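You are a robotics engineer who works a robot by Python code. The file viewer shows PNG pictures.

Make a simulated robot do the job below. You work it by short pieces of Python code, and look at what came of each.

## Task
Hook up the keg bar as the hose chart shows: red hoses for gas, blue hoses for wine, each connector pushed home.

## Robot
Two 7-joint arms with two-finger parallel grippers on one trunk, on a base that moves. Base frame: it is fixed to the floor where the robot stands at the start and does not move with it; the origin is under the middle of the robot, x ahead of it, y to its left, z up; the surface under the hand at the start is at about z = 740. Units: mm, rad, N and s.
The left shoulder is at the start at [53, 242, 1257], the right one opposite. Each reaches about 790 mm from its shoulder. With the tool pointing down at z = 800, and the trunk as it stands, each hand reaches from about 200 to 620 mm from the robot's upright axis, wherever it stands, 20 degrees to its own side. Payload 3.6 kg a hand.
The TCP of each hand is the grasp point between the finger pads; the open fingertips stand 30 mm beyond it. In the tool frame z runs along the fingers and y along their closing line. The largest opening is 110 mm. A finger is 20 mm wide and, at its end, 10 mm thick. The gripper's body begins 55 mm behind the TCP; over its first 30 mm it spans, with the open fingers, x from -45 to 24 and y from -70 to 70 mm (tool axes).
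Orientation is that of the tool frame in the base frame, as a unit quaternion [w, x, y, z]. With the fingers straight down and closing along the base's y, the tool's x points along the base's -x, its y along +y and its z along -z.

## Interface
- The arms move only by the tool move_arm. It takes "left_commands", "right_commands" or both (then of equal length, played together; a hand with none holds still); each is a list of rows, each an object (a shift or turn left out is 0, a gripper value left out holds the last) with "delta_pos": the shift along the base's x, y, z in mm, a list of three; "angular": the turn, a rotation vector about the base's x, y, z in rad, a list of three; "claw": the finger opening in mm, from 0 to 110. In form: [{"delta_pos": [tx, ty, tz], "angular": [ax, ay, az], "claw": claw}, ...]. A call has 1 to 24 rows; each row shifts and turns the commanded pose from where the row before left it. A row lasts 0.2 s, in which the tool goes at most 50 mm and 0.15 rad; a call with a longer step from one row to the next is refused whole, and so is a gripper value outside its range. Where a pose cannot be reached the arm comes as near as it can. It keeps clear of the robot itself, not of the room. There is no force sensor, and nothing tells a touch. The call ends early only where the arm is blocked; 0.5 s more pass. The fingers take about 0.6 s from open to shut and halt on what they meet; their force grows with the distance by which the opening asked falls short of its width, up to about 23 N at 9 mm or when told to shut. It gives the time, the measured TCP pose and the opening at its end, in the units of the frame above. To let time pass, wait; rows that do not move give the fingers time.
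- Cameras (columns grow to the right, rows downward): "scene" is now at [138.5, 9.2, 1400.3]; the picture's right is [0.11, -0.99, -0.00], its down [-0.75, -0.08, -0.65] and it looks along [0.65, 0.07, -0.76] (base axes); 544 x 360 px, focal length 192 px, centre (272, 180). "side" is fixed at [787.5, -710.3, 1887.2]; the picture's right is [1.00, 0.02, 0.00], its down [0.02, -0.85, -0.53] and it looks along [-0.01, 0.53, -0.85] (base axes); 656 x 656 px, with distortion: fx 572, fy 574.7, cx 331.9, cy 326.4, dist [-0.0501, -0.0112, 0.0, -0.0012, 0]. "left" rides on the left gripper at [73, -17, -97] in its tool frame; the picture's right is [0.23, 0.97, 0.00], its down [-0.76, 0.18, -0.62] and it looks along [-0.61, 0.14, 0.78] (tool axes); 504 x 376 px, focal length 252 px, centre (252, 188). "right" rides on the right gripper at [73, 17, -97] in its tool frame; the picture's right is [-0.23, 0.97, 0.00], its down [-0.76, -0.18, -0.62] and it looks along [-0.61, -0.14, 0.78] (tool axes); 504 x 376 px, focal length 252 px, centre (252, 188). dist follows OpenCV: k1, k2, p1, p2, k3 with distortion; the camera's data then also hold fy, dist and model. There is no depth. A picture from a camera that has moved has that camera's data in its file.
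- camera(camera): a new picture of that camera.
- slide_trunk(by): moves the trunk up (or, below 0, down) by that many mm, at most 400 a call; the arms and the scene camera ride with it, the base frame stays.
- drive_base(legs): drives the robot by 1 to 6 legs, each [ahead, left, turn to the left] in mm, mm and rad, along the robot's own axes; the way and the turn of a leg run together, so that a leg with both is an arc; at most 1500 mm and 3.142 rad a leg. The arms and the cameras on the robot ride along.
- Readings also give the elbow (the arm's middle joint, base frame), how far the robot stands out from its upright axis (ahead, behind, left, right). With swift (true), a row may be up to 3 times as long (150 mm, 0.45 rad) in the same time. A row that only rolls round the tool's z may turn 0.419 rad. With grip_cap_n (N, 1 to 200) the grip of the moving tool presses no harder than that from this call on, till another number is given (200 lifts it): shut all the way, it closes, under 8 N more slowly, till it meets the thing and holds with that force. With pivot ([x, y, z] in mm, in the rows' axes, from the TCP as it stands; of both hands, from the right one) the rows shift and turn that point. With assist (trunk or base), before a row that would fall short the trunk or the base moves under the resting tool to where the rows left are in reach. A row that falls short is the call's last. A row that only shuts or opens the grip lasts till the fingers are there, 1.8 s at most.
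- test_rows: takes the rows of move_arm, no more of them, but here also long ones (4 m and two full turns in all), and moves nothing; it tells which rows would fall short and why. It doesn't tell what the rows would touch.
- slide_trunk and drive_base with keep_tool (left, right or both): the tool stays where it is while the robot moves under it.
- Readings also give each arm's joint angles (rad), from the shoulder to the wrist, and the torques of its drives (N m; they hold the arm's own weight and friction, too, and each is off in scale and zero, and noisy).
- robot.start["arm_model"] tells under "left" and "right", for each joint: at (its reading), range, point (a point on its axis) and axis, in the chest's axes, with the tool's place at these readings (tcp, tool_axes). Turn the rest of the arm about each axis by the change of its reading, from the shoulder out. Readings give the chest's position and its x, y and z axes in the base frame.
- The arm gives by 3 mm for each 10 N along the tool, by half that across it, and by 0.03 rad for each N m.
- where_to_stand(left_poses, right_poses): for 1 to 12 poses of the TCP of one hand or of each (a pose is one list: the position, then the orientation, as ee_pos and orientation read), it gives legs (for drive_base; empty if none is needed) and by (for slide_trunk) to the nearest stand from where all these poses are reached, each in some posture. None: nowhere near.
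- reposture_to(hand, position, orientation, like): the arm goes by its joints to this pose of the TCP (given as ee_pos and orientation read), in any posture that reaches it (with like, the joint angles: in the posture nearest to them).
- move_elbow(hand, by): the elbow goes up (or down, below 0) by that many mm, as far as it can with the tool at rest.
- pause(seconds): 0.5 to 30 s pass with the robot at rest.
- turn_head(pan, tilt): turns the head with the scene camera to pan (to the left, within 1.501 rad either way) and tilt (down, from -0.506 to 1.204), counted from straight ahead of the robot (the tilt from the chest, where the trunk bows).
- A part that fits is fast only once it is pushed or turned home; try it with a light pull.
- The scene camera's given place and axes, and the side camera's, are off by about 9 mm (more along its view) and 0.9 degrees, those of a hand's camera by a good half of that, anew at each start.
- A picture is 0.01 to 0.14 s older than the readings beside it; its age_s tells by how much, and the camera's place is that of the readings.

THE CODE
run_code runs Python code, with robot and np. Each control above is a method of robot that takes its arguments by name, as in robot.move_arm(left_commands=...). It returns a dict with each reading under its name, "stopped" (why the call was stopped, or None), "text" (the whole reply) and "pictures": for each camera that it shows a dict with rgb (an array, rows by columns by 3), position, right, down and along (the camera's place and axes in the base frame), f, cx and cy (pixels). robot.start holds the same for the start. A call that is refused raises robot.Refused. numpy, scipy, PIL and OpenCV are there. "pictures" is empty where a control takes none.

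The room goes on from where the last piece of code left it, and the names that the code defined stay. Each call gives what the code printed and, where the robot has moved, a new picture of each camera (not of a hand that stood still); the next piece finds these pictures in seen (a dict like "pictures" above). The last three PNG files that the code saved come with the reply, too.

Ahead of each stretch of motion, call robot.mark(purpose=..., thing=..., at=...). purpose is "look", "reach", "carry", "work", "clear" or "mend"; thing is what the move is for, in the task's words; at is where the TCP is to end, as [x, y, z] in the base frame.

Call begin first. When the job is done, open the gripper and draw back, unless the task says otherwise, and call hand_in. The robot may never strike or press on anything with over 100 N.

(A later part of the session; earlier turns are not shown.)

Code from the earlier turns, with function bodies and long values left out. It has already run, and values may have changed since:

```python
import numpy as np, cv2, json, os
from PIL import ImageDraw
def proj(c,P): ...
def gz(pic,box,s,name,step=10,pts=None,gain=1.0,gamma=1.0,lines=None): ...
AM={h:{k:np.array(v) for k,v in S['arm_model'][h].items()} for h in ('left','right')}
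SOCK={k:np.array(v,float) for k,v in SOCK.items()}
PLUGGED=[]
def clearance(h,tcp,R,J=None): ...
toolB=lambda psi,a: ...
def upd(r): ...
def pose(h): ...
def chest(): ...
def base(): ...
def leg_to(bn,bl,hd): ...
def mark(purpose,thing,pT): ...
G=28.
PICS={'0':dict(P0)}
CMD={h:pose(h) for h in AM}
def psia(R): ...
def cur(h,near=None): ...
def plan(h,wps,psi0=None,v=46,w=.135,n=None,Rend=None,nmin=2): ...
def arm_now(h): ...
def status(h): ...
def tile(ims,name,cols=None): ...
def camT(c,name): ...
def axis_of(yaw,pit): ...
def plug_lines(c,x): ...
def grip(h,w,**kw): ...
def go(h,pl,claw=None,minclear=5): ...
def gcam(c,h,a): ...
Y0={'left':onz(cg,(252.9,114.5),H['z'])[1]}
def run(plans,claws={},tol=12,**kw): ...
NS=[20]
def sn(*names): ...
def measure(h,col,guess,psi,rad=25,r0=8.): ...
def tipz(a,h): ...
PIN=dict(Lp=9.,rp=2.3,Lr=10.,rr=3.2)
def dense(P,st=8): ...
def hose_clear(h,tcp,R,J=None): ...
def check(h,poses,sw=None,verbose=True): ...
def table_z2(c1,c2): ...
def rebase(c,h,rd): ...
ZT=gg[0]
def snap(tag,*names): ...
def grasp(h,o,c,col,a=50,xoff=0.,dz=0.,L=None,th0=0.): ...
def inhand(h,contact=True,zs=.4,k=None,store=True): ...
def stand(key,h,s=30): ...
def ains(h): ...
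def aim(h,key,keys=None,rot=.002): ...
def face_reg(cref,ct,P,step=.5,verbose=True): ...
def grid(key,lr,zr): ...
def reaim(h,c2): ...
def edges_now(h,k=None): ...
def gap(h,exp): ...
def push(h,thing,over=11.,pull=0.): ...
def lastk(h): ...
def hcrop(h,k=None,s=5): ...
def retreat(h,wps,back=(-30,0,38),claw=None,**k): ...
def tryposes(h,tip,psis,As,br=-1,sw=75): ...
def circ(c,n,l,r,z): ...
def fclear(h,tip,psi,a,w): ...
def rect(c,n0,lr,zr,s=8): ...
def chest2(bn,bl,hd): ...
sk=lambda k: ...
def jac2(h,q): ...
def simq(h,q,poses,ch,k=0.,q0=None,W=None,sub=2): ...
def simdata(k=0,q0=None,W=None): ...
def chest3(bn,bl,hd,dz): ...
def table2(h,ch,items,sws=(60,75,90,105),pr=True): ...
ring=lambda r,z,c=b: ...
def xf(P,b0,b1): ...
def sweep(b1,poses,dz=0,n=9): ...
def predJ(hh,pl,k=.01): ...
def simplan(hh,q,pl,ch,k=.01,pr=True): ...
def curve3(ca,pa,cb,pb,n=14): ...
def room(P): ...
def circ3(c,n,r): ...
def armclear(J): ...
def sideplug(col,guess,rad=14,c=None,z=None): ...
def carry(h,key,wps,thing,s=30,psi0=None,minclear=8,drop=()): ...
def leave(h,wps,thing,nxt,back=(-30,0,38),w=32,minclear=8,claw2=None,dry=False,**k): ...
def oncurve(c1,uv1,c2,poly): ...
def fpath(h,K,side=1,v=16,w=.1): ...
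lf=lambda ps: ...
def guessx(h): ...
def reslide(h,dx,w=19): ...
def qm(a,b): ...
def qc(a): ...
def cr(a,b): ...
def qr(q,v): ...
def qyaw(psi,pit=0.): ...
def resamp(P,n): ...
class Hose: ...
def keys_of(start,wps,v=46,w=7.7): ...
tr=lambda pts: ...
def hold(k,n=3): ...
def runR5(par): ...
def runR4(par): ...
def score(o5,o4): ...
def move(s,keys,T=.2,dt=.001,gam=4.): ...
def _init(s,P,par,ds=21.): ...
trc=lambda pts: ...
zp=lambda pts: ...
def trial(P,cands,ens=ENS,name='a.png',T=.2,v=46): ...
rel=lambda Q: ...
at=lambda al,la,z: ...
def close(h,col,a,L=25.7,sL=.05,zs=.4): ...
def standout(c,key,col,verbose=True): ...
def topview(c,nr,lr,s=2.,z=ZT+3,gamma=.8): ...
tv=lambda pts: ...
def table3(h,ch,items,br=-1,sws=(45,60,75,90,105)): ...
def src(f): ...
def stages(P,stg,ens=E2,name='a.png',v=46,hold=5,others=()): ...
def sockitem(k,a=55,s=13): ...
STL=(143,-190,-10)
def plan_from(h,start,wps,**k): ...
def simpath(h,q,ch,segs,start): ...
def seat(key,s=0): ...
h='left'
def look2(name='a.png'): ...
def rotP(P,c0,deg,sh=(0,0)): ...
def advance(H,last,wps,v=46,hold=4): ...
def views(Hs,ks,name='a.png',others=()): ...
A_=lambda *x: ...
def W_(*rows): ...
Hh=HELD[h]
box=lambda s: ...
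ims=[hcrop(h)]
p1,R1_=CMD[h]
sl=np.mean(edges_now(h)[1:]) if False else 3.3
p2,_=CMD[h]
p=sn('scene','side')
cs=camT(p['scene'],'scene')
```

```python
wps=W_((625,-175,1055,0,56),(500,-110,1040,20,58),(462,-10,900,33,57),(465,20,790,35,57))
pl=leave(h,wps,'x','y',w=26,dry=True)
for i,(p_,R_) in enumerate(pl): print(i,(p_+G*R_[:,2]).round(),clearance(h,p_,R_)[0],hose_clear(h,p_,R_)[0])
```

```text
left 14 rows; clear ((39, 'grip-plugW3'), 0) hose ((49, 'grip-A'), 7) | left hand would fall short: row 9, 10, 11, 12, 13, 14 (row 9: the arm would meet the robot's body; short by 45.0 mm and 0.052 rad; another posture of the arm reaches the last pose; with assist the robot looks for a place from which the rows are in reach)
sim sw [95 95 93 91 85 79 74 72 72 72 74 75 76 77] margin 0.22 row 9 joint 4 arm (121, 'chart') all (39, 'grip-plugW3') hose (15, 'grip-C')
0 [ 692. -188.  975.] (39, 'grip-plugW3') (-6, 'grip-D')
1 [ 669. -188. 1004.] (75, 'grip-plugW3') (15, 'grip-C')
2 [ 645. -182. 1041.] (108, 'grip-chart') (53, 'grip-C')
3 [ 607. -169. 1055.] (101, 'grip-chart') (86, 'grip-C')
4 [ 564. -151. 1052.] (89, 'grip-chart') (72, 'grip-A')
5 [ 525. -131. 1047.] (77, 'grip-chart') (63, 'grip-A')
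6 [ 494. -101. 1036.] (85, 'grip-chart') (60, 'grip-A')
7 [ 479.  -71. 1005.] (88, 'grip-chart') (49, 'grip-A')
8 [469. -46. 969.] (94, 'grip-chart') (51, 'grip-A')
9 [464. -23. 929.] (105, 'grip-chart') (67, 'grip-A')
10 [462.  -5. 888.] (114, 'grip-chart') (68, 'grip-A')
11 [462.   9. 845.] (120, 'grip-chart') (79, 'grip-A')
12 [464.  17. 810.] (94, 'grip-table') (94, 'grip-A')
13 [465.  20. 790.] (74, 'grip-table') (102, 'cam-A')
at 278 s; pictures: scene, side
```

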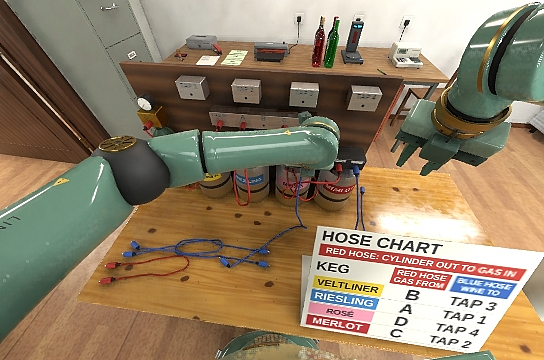

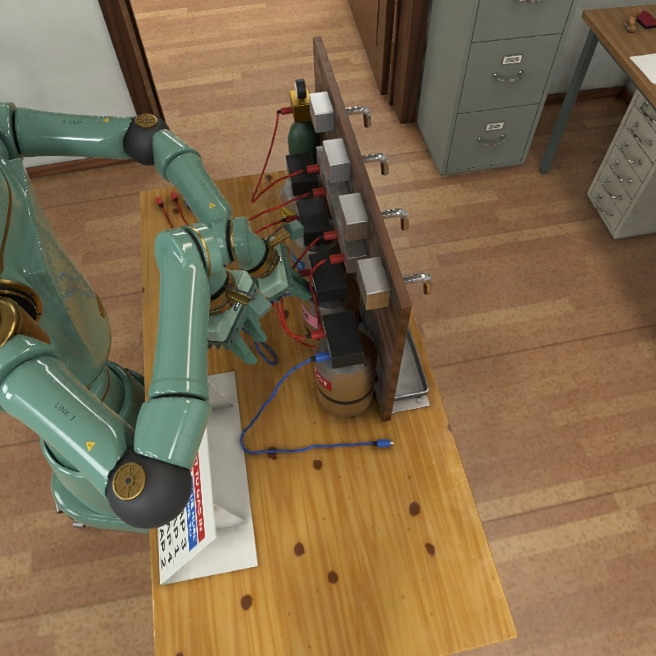

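```python
def dry(h,wps,back=(-30,0,38),**k):
    P,psi,a=cur(h,0);pl=plan(h,([(P+back,psi,a)] if back is not None else [])+wps,psi0=psi,**k);simplan(h,arm_now(h)[0],pl,chest());check(h,pl);return pl
for w in ([(630,-165,1075,0,58),(530,-20,1090,25,62),(478,35,930,35,60),(465,20,790,35,57)],
          [(630,-165,1075,0,58),(530,-20,1090,30,66),(475,25,930,40,66),(465,20,790,40,64)],
          [(625,-175,1055,0,56),(510,-110,1050,35,64),(470,-10,920,52,66),(465,20,790,52,62)],
          [(630,-165,1075,0,58),(530,-20,1090,35,62),(475,30,930,55,60),(465,20,790,55,57)]):
    dry(h,W_(*w))
```

```text
sim sw [95 95 94 92 89 85 81 77 76 76 77 78 80 82 84 85] margin 0.16 row 10 joint 4 arm (120, 'chart') all (38, 'grip-plugW3') hose (14, 'grip-C')
left 16 rows; clear ((38, 'grip-plugW3'), 0) hose ((49, 'grip-C'), 2) | every row is in reach
sim sw [95 95 94 92 88 84 81 78 76 76 78 79 81 83 85 86] margin 0.21 row 10 joint 4 arm (120, 'chart') all (39, 'grip-plugW3') hose (15, 'grip-C')
left 16 rows; clear ((39, 'grip-plugW3'), 0) hose ((45, 'grip-A'), 12) | every row is in reach
sim sw [95 95 93 90 86 81 77 74 71 71 71 73 74 76 77 77] margin 0.23 row 0 joint 2 arm (109, 'chart') all (39, 'grip-plugW3') hose (15, 'grip-C')
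left 16 rows; clear ((39, 'grip-plugW3'), 0) hose ((31, 'grip-A'), 9) | every row is in reach
sim sw [95 95 94 92 88 84 80 76 72 70 68 68 69 70 71 73 74] margin 0.23 row 0 joint 2 arm (93, 'chart') all (39, 'grip-plugW3') hose (15, 'grip-C')
left 17 rows; clear ((39, 'grip-plugW3'), 0) hose ((43, 'grip-A'), 13) | every row is in reach
at 278 s; pictures: scene, side
```

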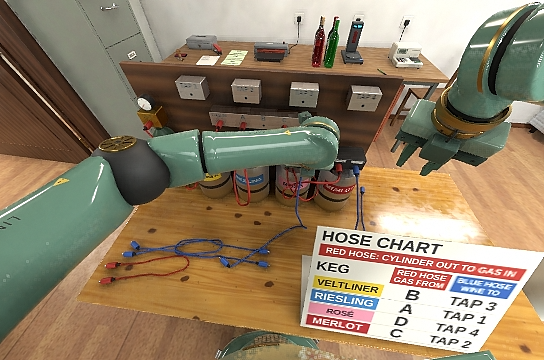

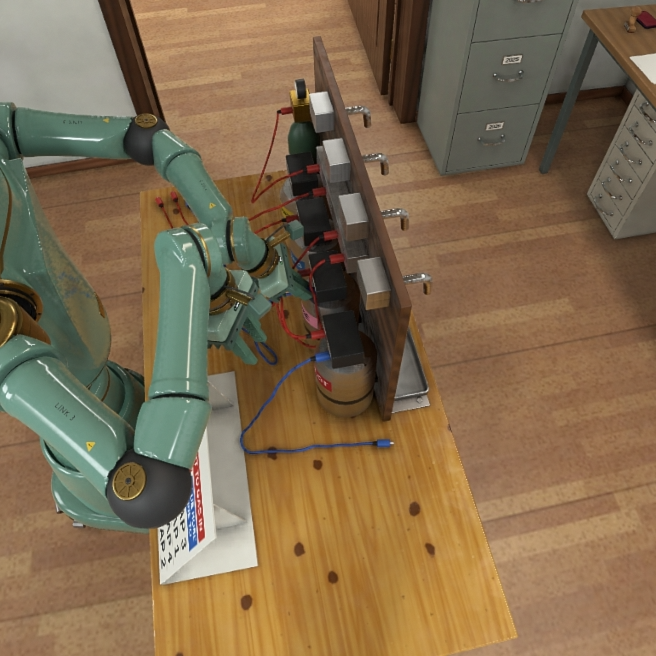

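```python
leave(h,W_((630,-165,1075,0,58),(530,-20,1090,25,62),(478,35,930,36,60),(463,19,788,38,57)),'blue hose connector in the Rosé WINE socket','other connector of the Rosé wine hose',w=21,claw2=32.)
o,c=measure(h,'B',[470,24],56,r0=7.5)
gz(c,(150,40,380,240),5,'a.png',step=20,lines=plug_lines(c,o['x']));p=look2('b.png')
```

```text
left 16 rows; clear ((38, 'grip-plugW3'), 0) hose ((49, 'grip-C'), 2) | every row is in reach
sim sw [95 95 94 92 89 85 81 77 76 76 77 78 80 81 83 85] margin 0.16 row 10 joint 4 arm (120, 'chart') all (38, 'grip-plugW3') hose (14, 'grip-C')
left tip [464.6   19.17 787.31] psi,a [38.2 56.7] lag [ 1.5   0.08 -0.78] [ 0.13 -0.33  0.17] w 32.0 sw 81 q [ 1.35  0.21 -2.23  2.01  1.2  -1.96  0.08] [(71, 'grip-table'), (131, 'fore-chart')]
(124, 'chart')
found P [468.09  22.14 749.87] psi 58.2 pit 0.0 r 8.14 L 26.90 n [13, 13, 10, 11] rms 0.66
at 282 s; pictures: scene, left, side, a.png, b.png
```

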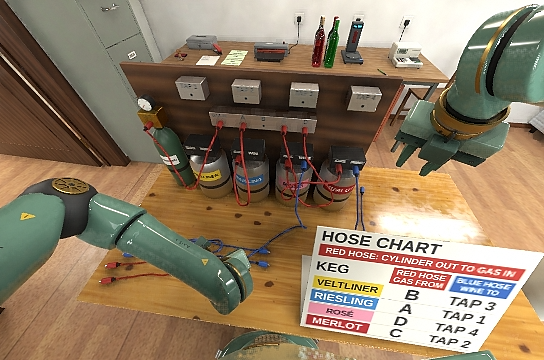

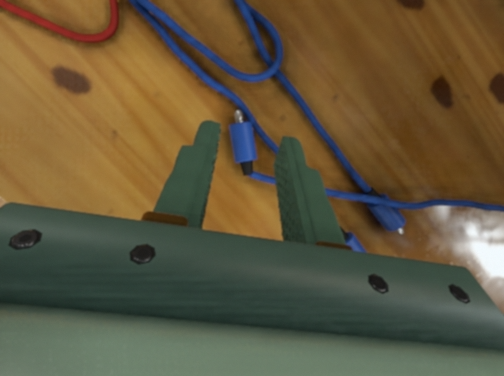

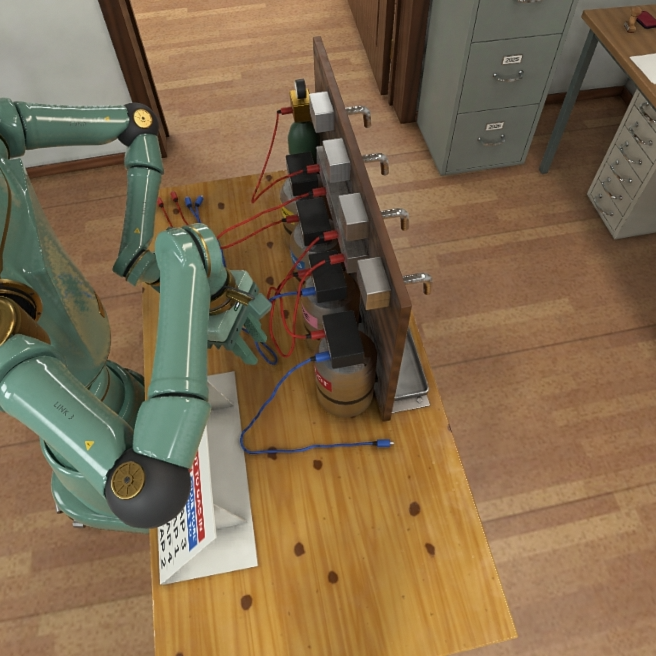

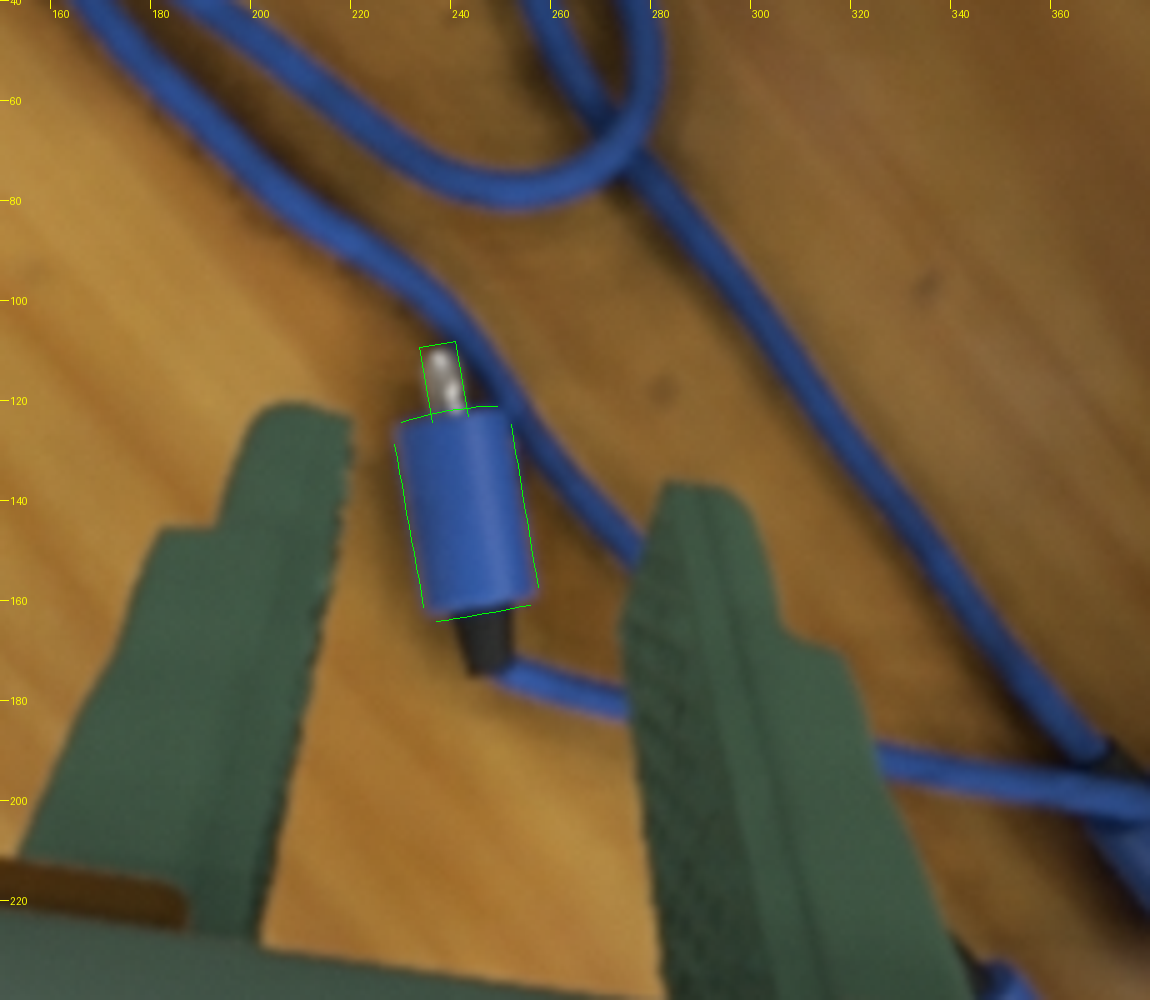

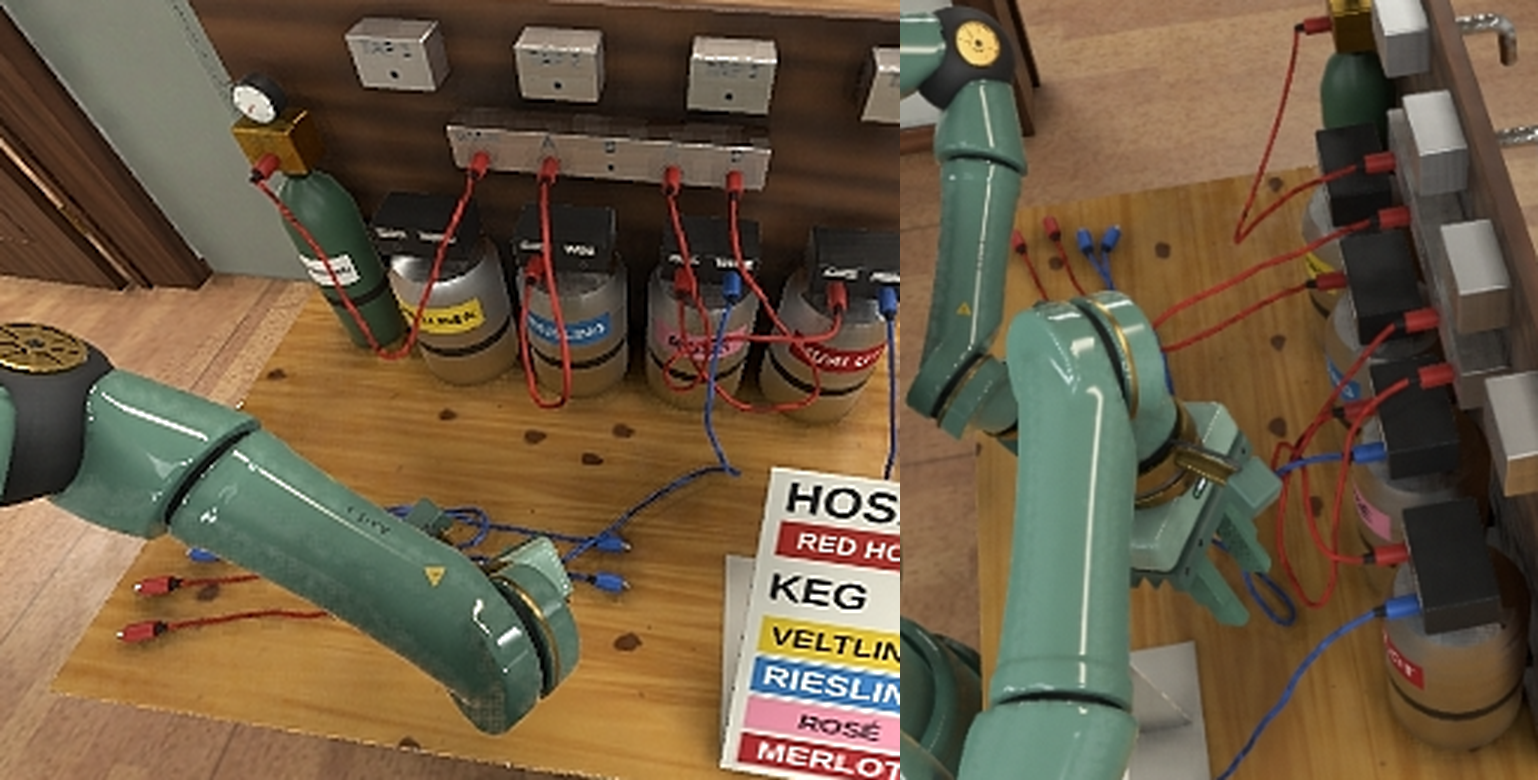

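```python
def foot(tip,psi,a,w,zmax=6.,th=12.):
    t=np.radians(psi);d=A_(np.cos(t),np.sin(t));r=A_(np.sin(t),-np.cos(t));ar=np.radians(a)
    s0=2*np.cos(ar)-10*np.sin(ar);s=(s0-zmax/np.tan(ar),min(s0+zmax*np.tan(ar),2*np.cos(ar)+10*np.sin(ar)))
    return [np.array([A_(*tip[:2])+d*x+r*y*sg for x,y in((s[0],w/2),(s[1],w/2),(s[1],w/2+th),(s[0],w/2+th),(s[0],w/2))]) for sg in(1,-1)]
def showfoot(c,nr,lr,feet,s=9.,z=ZT+3,extra=()):
    im=topview(c,nr,lr,s=s,z=z);d=ImageDraw.Draw(im);U=lambda p:((lr[1]-p[1])*s,(nr[1]-p[0])*s)
    for F,col in zip(feet,('lime','red','yellow','white')):
        for f in F: d.line([U(p) for p in f],fill=col,width=2)
    for E in extra: d.line([U(p) for p in E],fill='cyan',width=1)
    return im
def plugbox(x):
    d=axis_of(x[3],0)[:2];r=A_(d[1],-d[0]);return np.array([x[:2]+d*s+r*t for s,t in((-12.85,7.5),(12.85,7.5),(12.85,2),(22,2),(22,-2),(12.85,-2),(12.85,-7.5),(-12.85,-7.5),(-12.85,-4),(-22.7,-3),(-22.7,3),(-12.85,4),(-12.85,7.5))])
x=o['x'];print(x)
ims=[]
for tip,psi,w in (((463.5,20.5),38,26),((463,19),45,24),((464.5,21),30,28)):
    ims.append(showfoot(c,(435,505),(-20,55),[foot(tip,psi,57,w),foot(tip,psi,57,w,zmax=12)][::-1],s=7,extra=[plugbox(x)]))
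tile(ims,'a.png')
```

```text
[468.09  22.14 749.87   1.02   0.     8.14  26.9 ]
at 282 s; pictures: a.png
```

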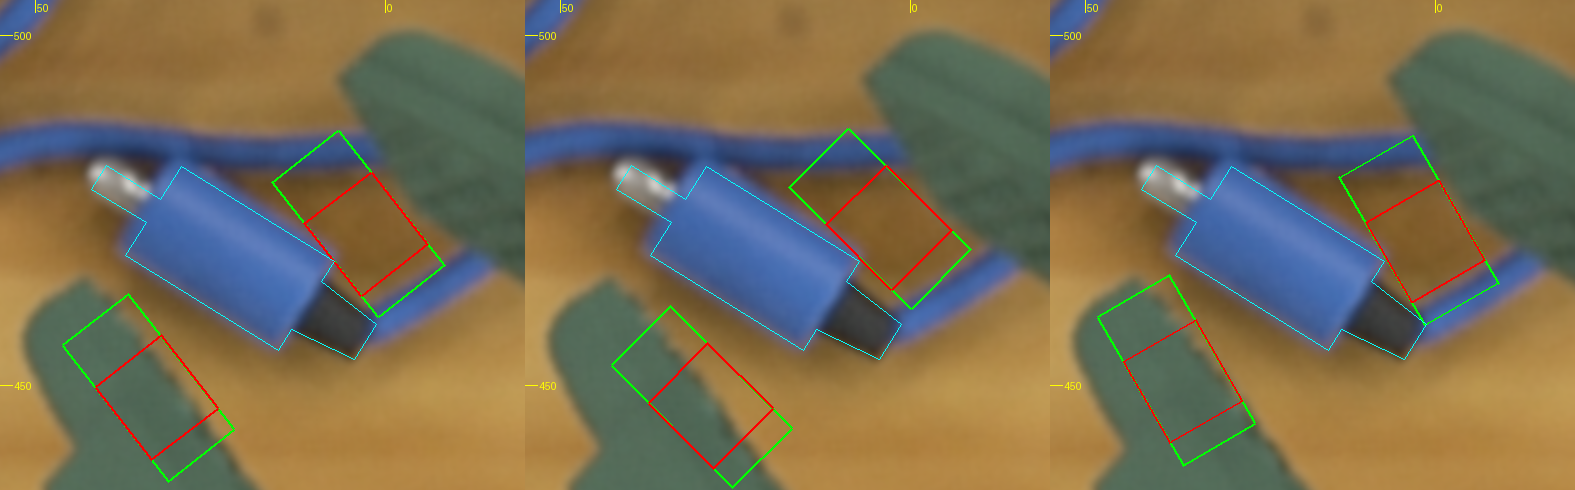

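```python
pc,Rc=pose(h);tipc=pc+G*Rc[:,2];tgt=cur(h)[0]+(A_(463.5,20.2,0)-tipc);tgt[2]=tipz(57,h)+12
pl=plan(h,[(tgt,46,57)],v=14,w=.1);go(h,pl,claw=24.)
o,c=measure(h,'B',[468,22],58,r0=7.5);x=o['x'];pc,Rc=pose(h);tipc=pc+G*Rc[:,2];print(tipc,psia(Rc))
a=gz(c,(190,80,320,220),5,None,step=20,lines=plug_lines(c,x))
tile([a,showfoot(c,(435,505),(-20,55),[foot(tipc,psia(Rc)[0],57,24,zmax=12),foot(tipc,psia(Rc)[0],57,24)],s=9,extra=[plugbox(x)])],'a.png')
```

```text
left 4 rows; clear ((44, 'grip-table'), 3) hose ((109, 'cam-A'), 2) | every row is in reach
left tip [463.75  19.7  759.12] psi,a [46.3 56.6] lag [ 1.85 -0.54 -1.35] [ 0.36 -0.16  0.32] w 24.1 sw 84 q [ 1.27  0.17 -2.22  1.88  1.24 -1.96  0.15] [(42, 'grip-table'), (109, 'wrist-chart')]
found P [469.11  21.65 749.44] psi 56.7 pit 0.0 r 7.74 L 26.99 n [11, 13, 9, 11] rms 0.58
[463.75  19.7  759.12] (np.float64(46.318222649831704), np.float64(56.6298930880015))
at 283 s; pictures: scene, left, side, a.png
```

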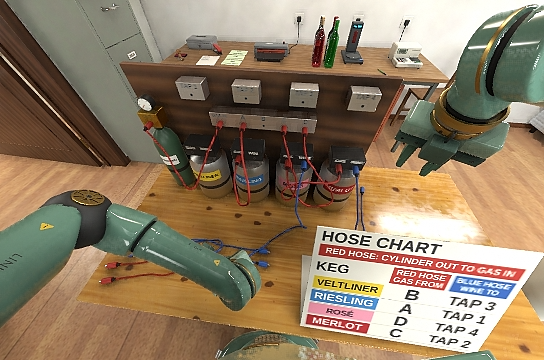

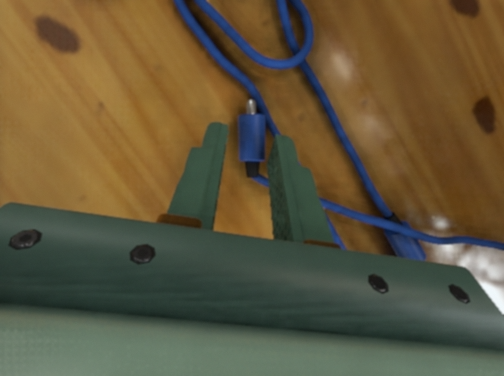

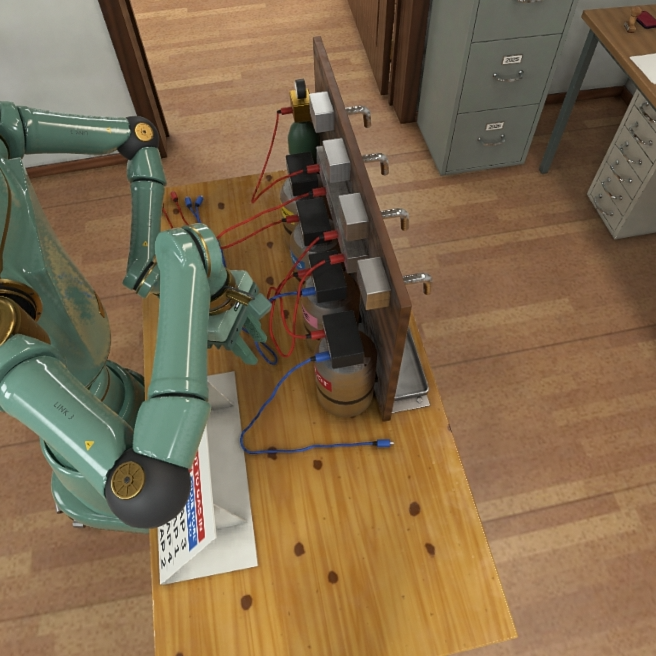

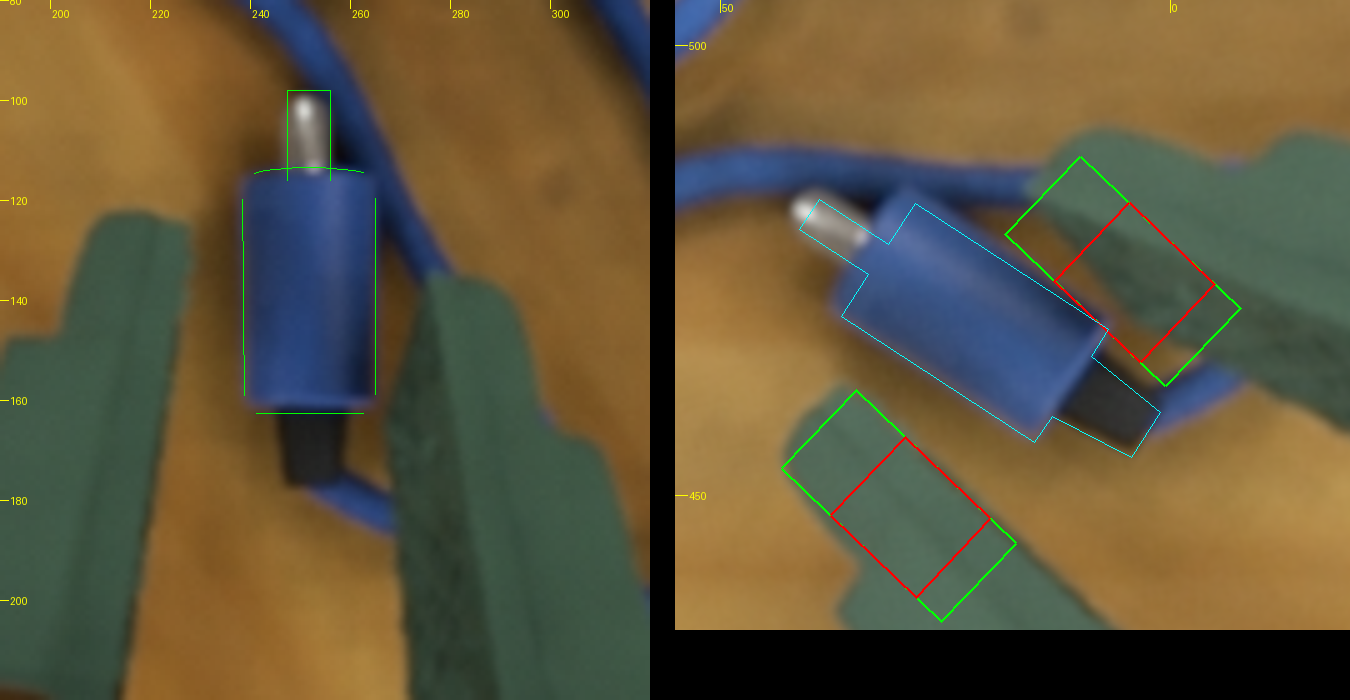

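```python
tgt=cur(h)[0]+A_(1.2,.6,0);tgt[2]=tipz(57,h)+.3
run({h:plan(h,[(tgt,47,57)],v=8,w=.1,n=2)});status(h)
Hh,ims=close(h,'B',57);tile(ims,'a.png');print({k:v for k,v in Hh.items() if np.isscalar(v)})
```

```text
left tip [464.18  21.55 747.74] psi,a [47.1 56.9] lag [ 0.97  0.98 -0.95] [-0.18 -0.32  0.08] w 24.1 sw 84 q [ 1.25  0.17 -2.22  1.84  1.21 -1.92  0.14] [(31, 'grip-table'), (99, 'wrist-table')]
left tip [464.96  21.02 748.55] psi,a [47.1 56.9] lag [ 1.77  0.4  -0.15] [-0.07 -0.28  0.11] w 14.5 sw 84 q [ 1.25  0.16 -2.22  1.84  1.21 -1.93  0.14] [(32, 'grip-table'), (99, 'wrist-table')]
tilt fit x 6.65 z 2.87 pitch 11.4 L 25.70  pin z 6.60 res [-1.8  1.8 -3.   3.1  1.  -0.   0.7]
{'col': 'B', 'r': 7.5, 'L': np.float64(25.699162684003657), 'a': 57, 'x': np.float64(6.646469515724883), 'th': np.float64(0.19820718128777565), 'sL': 0.05, 'z': np.float64(2.8678042550700704), 'pic': '146', 'z0': np.float64(-0.0637665029378468)}
at 285 s; pictures: scene, left, side, a.png
```

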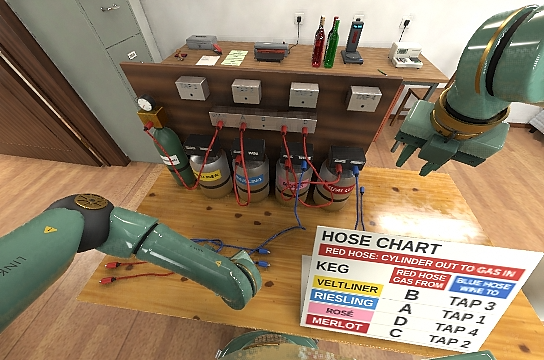

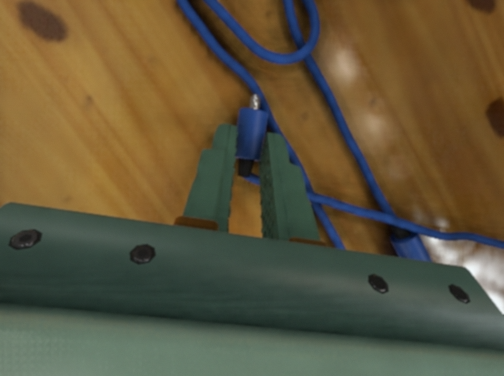

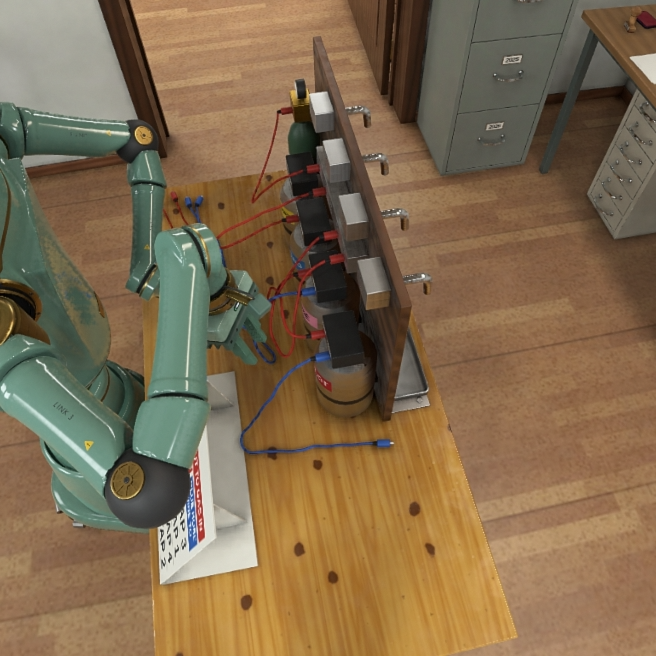

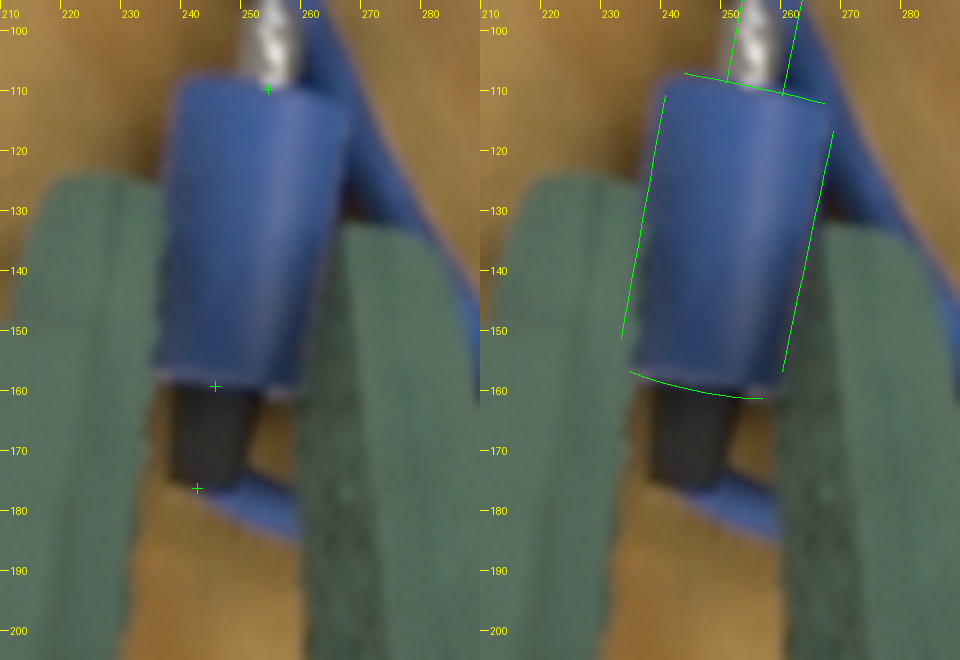

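```python
P,psi,a=cur(h);mark('carry','other connector of the Rosé wine hose to TAP 4',stand('T4',h)-G*toolB(0,57)[:,2])
pl=plan(h,[(P+A_(-15,-10,.3),50,57)],v=12,n=2);go(h,pl)
sn(h);Hh['pic']=str(NS[0]);Hh.update(th=0.,z=Hh['z0']);guessx(h);tile(inhand(h,contact=True,zs=.4),'a.png');print({k:v for k,v in Hh.items() if np.isscalar(v)})
```

```text
left 2 rows; clear ((32, 'grip-table'), 0) hose ((115, 'cam-A'), 0) | every row is in reach
left tip [450.36  11.15 747.66] psi,a [50.  56.5] lag [ 2.14  0.33 -1.45] [ 0.42 -0.33  0.04] w 14.5 sw 87 q [ 1.22  0.13 -2.21  1.83  1.28 -2.    0.25] [(31, 'grip-table'), (96, 'fore-chart')]
tilt fit x 5.90 z -0.33 pitch -0.5 L 25.68  pin z -0.49 res [ 0.8 -0.1  1.6 -2.4 -1.1 -0.3 -0. ]
{'col': 'B', 'r': 7.5, 'L': np.float64(25.68488088957817), 'a': 57, 'x': np.float64(5.9042984029569), 'th': np.float64(-0.008535565256200955), 'sL': 0.05, 'z': np.float64(-0.3293914841672055), 'pic': '147', 'z0': np.float64(-0.0637665029378468)}
at 285 s; pictures: scene, left, side, a.png
```

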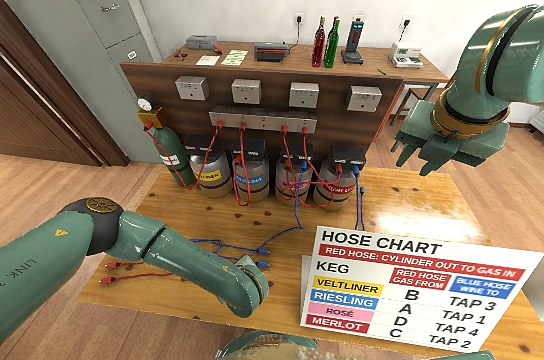

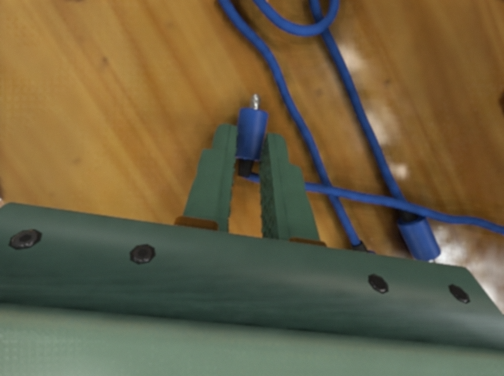

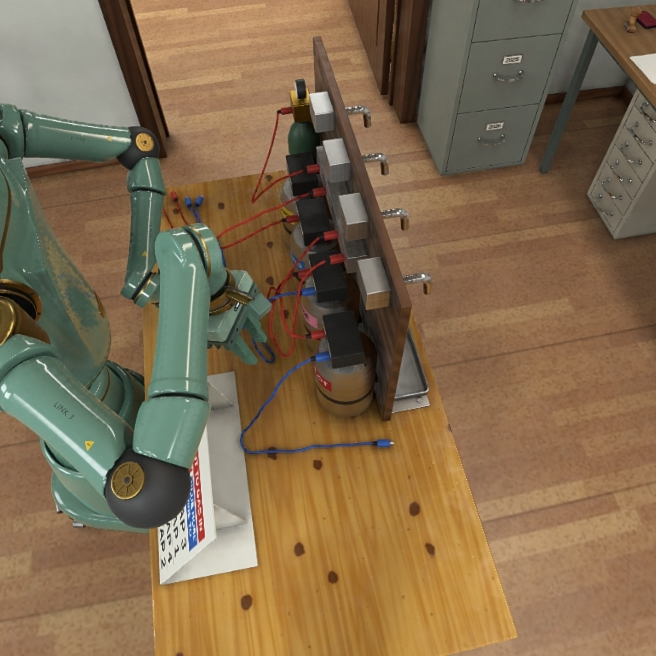

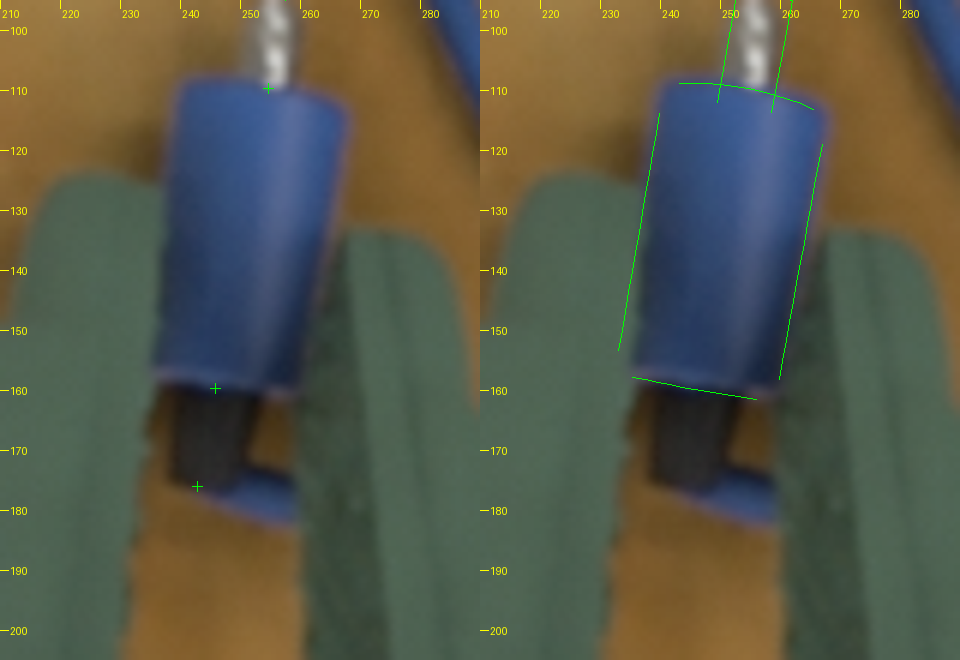

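```python
c=PICS[Hh['pic']][h];cg=gcam(c,h,57)[0];ims=[gz(c,(222,85,288,190),7,None,gamma=.75)]
for x_,z_,th in ((5.9,-.1,0),(6.2,1.2,5),(6.65,2.9,11.4)):
    ims.append(gz(c,(222,85,288,190),7,None,gamma=.75,lines=plug_lines(cg,np.array([x_,Y0[h]-.3,z_,0,np.radians(th),7.5,25.7]))))
tile(ims,'a.png'); print(PIN)
```

```text
{'Lp': np.float64(10.13789186642189), 'rp': 2.3, 'Lr': np.float64(9.557664321268007), 'rr': 3.2}
at 285 s; pictures: a.png
```

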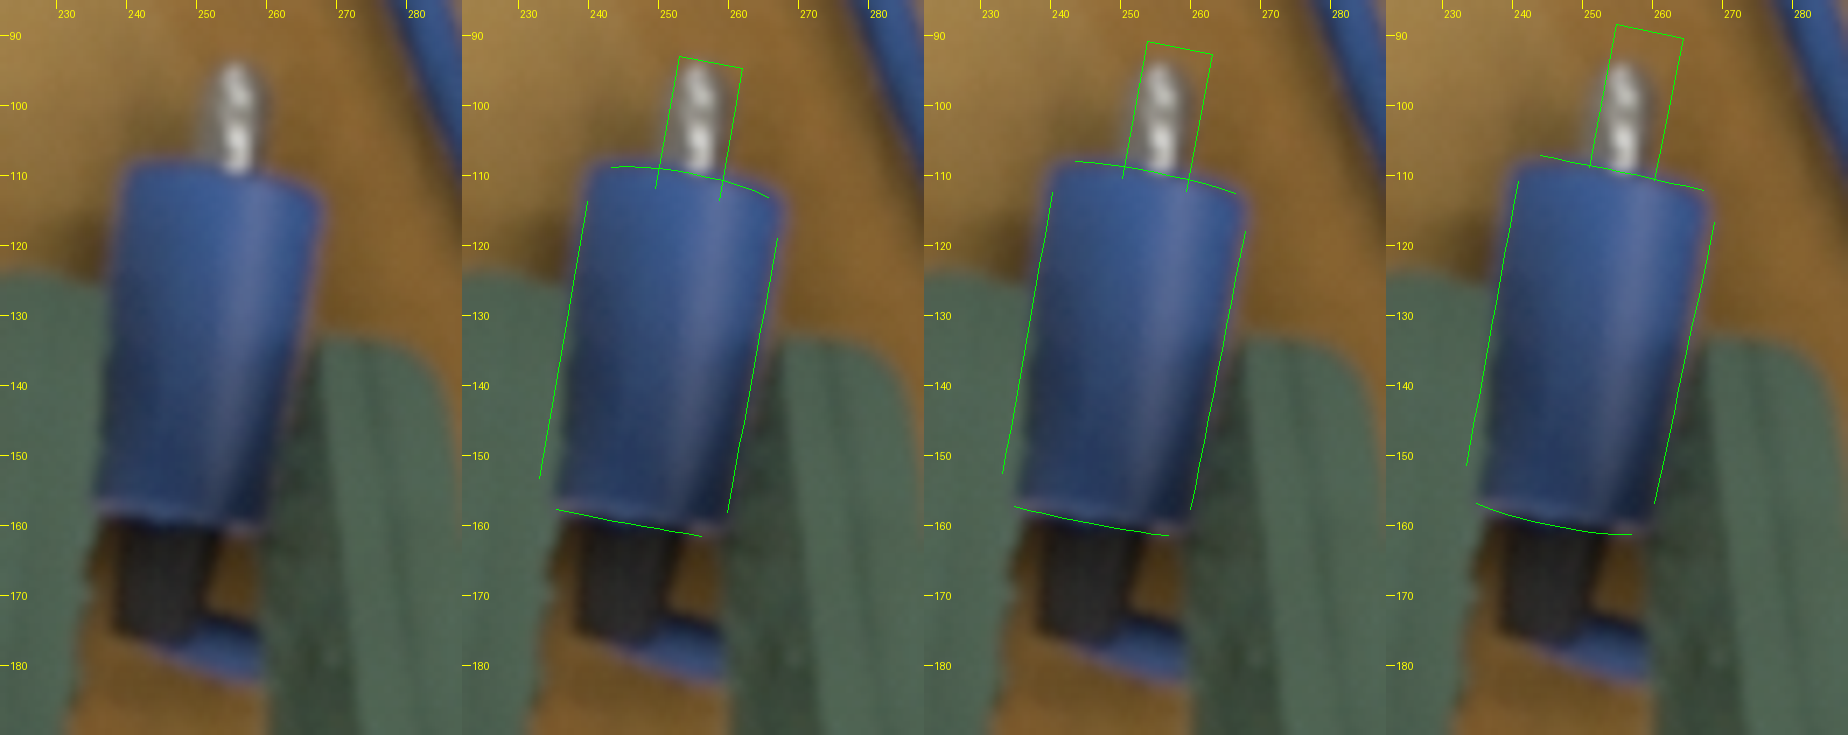

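```python
Hh.update(x=5.9,z=-.1,th=0.)
pl=dry(h,W_((456,-25,850,50,60),(490,-90,1010,45,65),(590,-120,1130,23,58)),back=None)
qs,Js=simplan(h,arm_now(h)[0],pl,chest(),pr=False)
for i,(p_,R_) in enumerate(pl): print(i,(p_+G*R_[:,2]).round(),clearance(h,p_,R_,Js[i])[0],hose_clear(h,p_,R_,Js[i])[0])
sweep(STL,{'left':(pl[-1][0],pl[-1][1],Js[-1]),'right':(*CMD['right'],arm_now('right')[1])},n=5);print(leg_to(*STL))
P1=xf(A_(590,-120,1130),base(),STL)[0];print(P1)
q=simpath(h,qs[-1],chest3(*STL,-30),[('T4',[(stand('T4',h),-2,57)]),('push',[(stand('T4',h,-12),-2,57)])],(P1,23-23.6,58))
```

```text
sim sw [87 87 86 85 83 82 81 80 80 83 86 88] margin 0.37 row 11 joint 2 arm (90, 'chart') all (51, 'grip-table') hose (45, 'grip-A')
left 12 rows; clear ((51, 'grip-table'), 0) hose ((45, 'grip-A'), 6) | every row is in reach
0 [449.   5. 767.] (51, 'grip-table') (113, 'cam-A')
1 [451.  -7. 799.] (84, 'grip-table') (95, 'grip-A')
2 [455. -21. 839.] (84, 'grip-chart') (76, 'grip-A')
3 [460. -36. 878.] (73, 'grip-chart') (62, 'grip-A')
4 [466. -53. 917.] (64, 'grip-chart') (57, 'grip-A')
5 [474. -70. 955.] (59, 'grip-chart') (53, 'grip-A')
6 [484. -85. 994.] (67, 'grip-chart') (45, 'grip-A')
7 [ 500.  -97. 1032.] (90, 'grip-chart') (54, 'grip-A')
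8 [ 524. -106. 1067.] (113, 'grip-chart') (72, 'grip-A')
9 [ 553. -114. 1098.] (143, 'grip-chart') (87, 'grip-A')
10 [ 577. -118. 1119.] (167, 'grip-chart') (100, 'grip-A')
11 [ 590. -120. 1130.] (179, 'grip-chart') (110, 'grip-A')
[ 145. -163.   14.]  | [ 590. -120. 1130.] (179, 'grip-chart') (110, 'grip-A') | [ 594. -381. 1095.] (140, 'grip-chart') (157, 'grip-C')
[ 146. -169.    8.]  | [ 592. -173. 1130.] (170, 'grip-chart') (137, 'grip-A') | [ 569. -433. 1095.] (128, 'grip-chart') (195, 'grip-C')
[ 146. -176.    2.]  | [ 590. -226. 1130.] (164, 'grip-chart') (157, 'grip-C') | [ 539. -482. 1095.] (121, 'grip-chart') (241, 'grip-C')
[ 145. -183.   -4.]  | [ 581. -278. 1130.] (161, 'grip-chart') (163, 'grip-C') | [ 505. -528. 1095.] (120, 'grip-chart') (291, 'grip-C')
[ 143. -190.  -10.]  | [ 567. -329. 1130.] (157, 'grip-chart') (178, 'grip-C') | [ 466. -570. 1095.] (120, 'grip-chart') (342, 'grip-C')
[-3.2480916319580135, -27.53393511480015, -0.41240020648882236]
[ 567.43 -329.21 1130.  ]
  T4    rows  6 margin  0.39 (row 0 j2) sw 111 arm (170, 'tap4') hose (126, 'grip-D')
  push  rows  3 margin  0.36 (row 2 j2) sw 114 arm (140, 'tap4') hose (126, 'grip-D')
at 285 s; pictures: scene, side
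```

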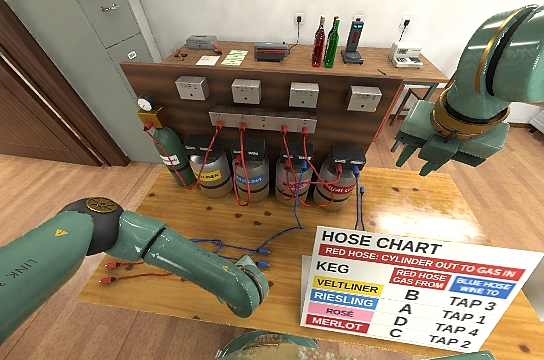

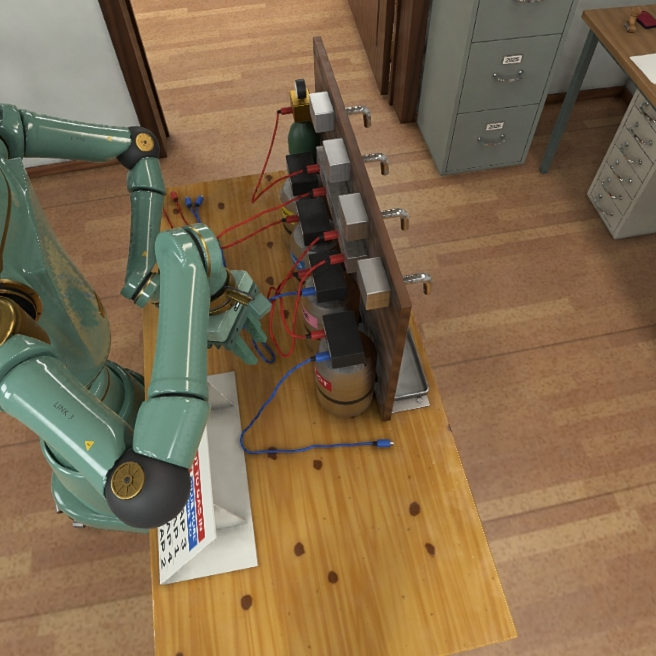

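```python
print(AM['left']['range'].round(2).tolist())
q_lift=qs[-1]
segs=[('T4',[(stand('T4',h),-2,57)]),('push',[(stand('T4',h,-12),-2,57)]),
 ('B1a',[((700,-300,1170),0,57),((570,100,1100),35,57),((484,328,790),60,57),((484,328,750),60,57)]),
 ('W2',[((500,300,880),55,57),((560,100,1060),30,57),((640,-45,1060),0,57),((707,-38,958),0,57)]),
 ('B3f',[((640,-50,1070),0,57),((500,-110,1040),-45,62),((490,-110,900),-85,60),((518,-90,750),-91,57)]),
 ('W1',[((490,-90,880),-85,58),((490,60,1010),-30,62),((620,112,1040),0,57),((707,112,958),0,57)]),
 ('R1',[((640,120,1050),0,57),((450,330,900),80,57),((417,361,750),102,57)]),
 ('G1',[((450,330,880),85,57),((600,170,1030),15,57),((707,160,958),0,57)])]
for st in [STL,(115,-205,-10),(120,-160,-15),(100,-140,-22)]:
    print(st);P1=xf(A_(590,-120,1130),base(),st)[0];simpath(h,q_lift,chest3(*st,-30),segs,(P1,23+st[2]-13.6,58))
```

```text
[[-1.15, 2.97], [-0.4, 2.57], [-2.57, 2.57], [0.03, 2.51], [-2.86, 2.86], [-2.86, 2.86], [-3.0, 3.0]]
(143, -190, -10)
  T4    rows  6 margin  0.39 (row 0 j2) sw 111 arm (170, 'tap4') hose (126, 'grip-D')
  push  rows  3 margin  0.36 (row 2 j2) sw 114 arm (140, 'tap4') hose (126, 'grip-D')
  B1a   rows 23 margin -0.08 (row 13 j4) sw  38 arm (139, 'table') hose (97, 'grip-A')
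  W2    rows 18 margin -0.12 (row 8 j4) sw 105 arm (130, 'plugA') hose (-11, 'grip-A')
  B3f   rows 20 margin -0.64 (row 19 j7) sw 104 arm (109, 'plugG2') hose (-8, 'grip-A')
  W1    rows 19 margin -0.57 (row 0 j7) sw 111 arm (113, 'plugG2') hose (-7, 'grip-IN')
  R1    rows 19 margin -0.07 (row 7 j4) sw  45 arm (139, 'table') hose (-5, 'grip-IN')
  G1    rows 17 margin -0.06 (row 9 j4) sw  98 arm (139, 'tap1') hose (30, 'grip-IN')
(115, -205, -10)
  T4    rows  6 margin  0.39 (row 0 j2) sw 114 arm (170, 'tap4') hose (126, 'grip-D')
  push  rows  3 margin  0.36 (row 2 j2) sw 116 arm (140, 'tap4') hose (126, 'grip-D')
  B1a   rows 23 margin  0.03 (row 13 j4) sw  42 arm (139, 'table') hose (97, 'grip-A')
  W2    rows 18 margin -0.01 (row 8 j4) sw 108 arm (130, 'plugA') hose (-11, 'grip-A')
  B3f   rows 20 margin -0.75 (row 19 j7) sw 107 arm (109, 'plugG2') hose (-8, 'grip-A')
  W1    rows 19 margin -0.68 (row 0 j7) sw 114 arm (113, 'plugG2') hose (-7, 'grip-IN')
  R1    rows 19 margin  0.04 (row 7 j4) sw  50 arm (139, 'table') hose (-5, 'grip-IN')
  G1    rows 17 margin  0.05 (row 9 j4) sw 106 arm (139, 'tap1') hose (30, 'grip-IN')
(120, -160, -15)
  T4    rows  6 margin  0.39 (row 0 j2) sw 112 arm (170, 'tap4') hose (126, 'grip-D')
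  push  rows  3 margin  0.36 (row 2 j2) sw 114 arm (140, 'tap4') hose (126, 'grip-D')
  B1a   rows 23 margin -0.09 (row 14 j4) sw  35 arm (139, 'table') hose (97, 'grip-A')
  W2    rows 18 margin -0.12 (row 8 j4) sw 104 arm (130, 'plugA') hose (-11, 'grip-A')
  B3f   rows 20 margin -0.57 (row 19 j7) sw 104 arm (109, 'plugG2') hose (-8, 'grip-A')
  W1    rows 19 margin -0.50 (row 0 j7) sw 108 arm (113, 'plugG2') hose (-7, 'grip-IN')
  R1    rows 19 margin -0.09 (row 7 j4) sw  42 arm (139, 'table') hose (-5, 'grip-IN')
  G1    rows 17 margin -0.08 (row 9 j4) sw  93 arm (139, 'tap1') hose (30, 'grip-IN')
(100, -140, -22)
  T4    rows  8 margin  0.40 (row 0 j2) sw 110 arm (170, 'tap4') hose (126, 'grip-D')
  push  rows  3 margin  0.48 (row 2 j2) sw 113 arm (140, 'tap4') hose (126, 'grip-D')
  B1a   rows 23 margin -0.49 (row 22 j3) sw  20 arm (139, 'table') hose (97, 'grip-A')
  W2    rows 18 margin -1.30 (row 4 j3) sw  -3 arm (130, 'plugA') hose (-11, 'grip-A')
  B3f   rows 20 margin -0.68 (row 2 j3) sw  28 arm (109, 'plugG2') hose (-8, 'grip-A')
  W1    rows 19 margin -1.22 (row 11 j3) sw  10 arm (113, 'plugG2') hose (-7, 'grip-IN')
  R1    rows 19 margin -1.42 (row 11 j3) sw  40 arm (138, 'table') hose (-5, 'grip-IN')
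  G1    rows 17 margin -1.32 (row 5 j3) sw  11 arm (139, 'tap1') hose (30, 'grip-IN')
at 285 s; pictures: none, as the robot has not moved
```

```python
go(h,pl)
def drive(st):
    b0=base();old={hh:(CMD[hh],pose(hh)) for hh in CMD};upd(robot.drive_base(legs=[leg_to(*st)]));b1=base();print(b1)
    for hh in CMD:
        (p_,R_),(pp,Rp)=old[hh];p2,Rz=xf(p_,b0,b1);CMD[hh]=(p2,Rz@R_);status(hh)
drive(STL);p=look2()
```

```text
left 12 rows; clear ((51, 'grip-table'), 0) hose ((45, 'grip-A'), 6) | every row is in reach
left tip [ 589.24 -119.89 1128.09] psi,a [23.1 57.9] lag [-0.81  0.09 -1.95] [-0.03 -0.15  0.13] w 14.5 sw 89 q [ 1.83 -0.04 -1.43  1.75  2.11 -2.4  -0.37] [(177, 'grip-chart'), (217, 'cam-tap3')]
[ 142.7  -191.66  -10.38]
left tip [ 568.27 -329.62 1128.4 ] psi,a [-0.6 57.8] lag [ 1.99  4.03 -1.65] [-0.22 -0.18  0.43] w 14.5 sw 89 q [ 1.83 -0.04 -1.43  1.75  2.1  -2.39 -0.37] [(156, 'grip-chart'), (214, 'upper-tap2')]
right tip [ 463.96 -572.38 1096.38] psi,a [-52.   71.9] lag [0.87 1.5  1.37] [-0.16  0.1   0.26] w 31.5 sw 95 q [ 1.78  1.2  -1.39  2.35  2.34 -2.33 -0.45] [(121, 'grip-chart'), (205, 'wrist-chart')]
at 291 s; pictures: scene, right, left, side, a.png
```

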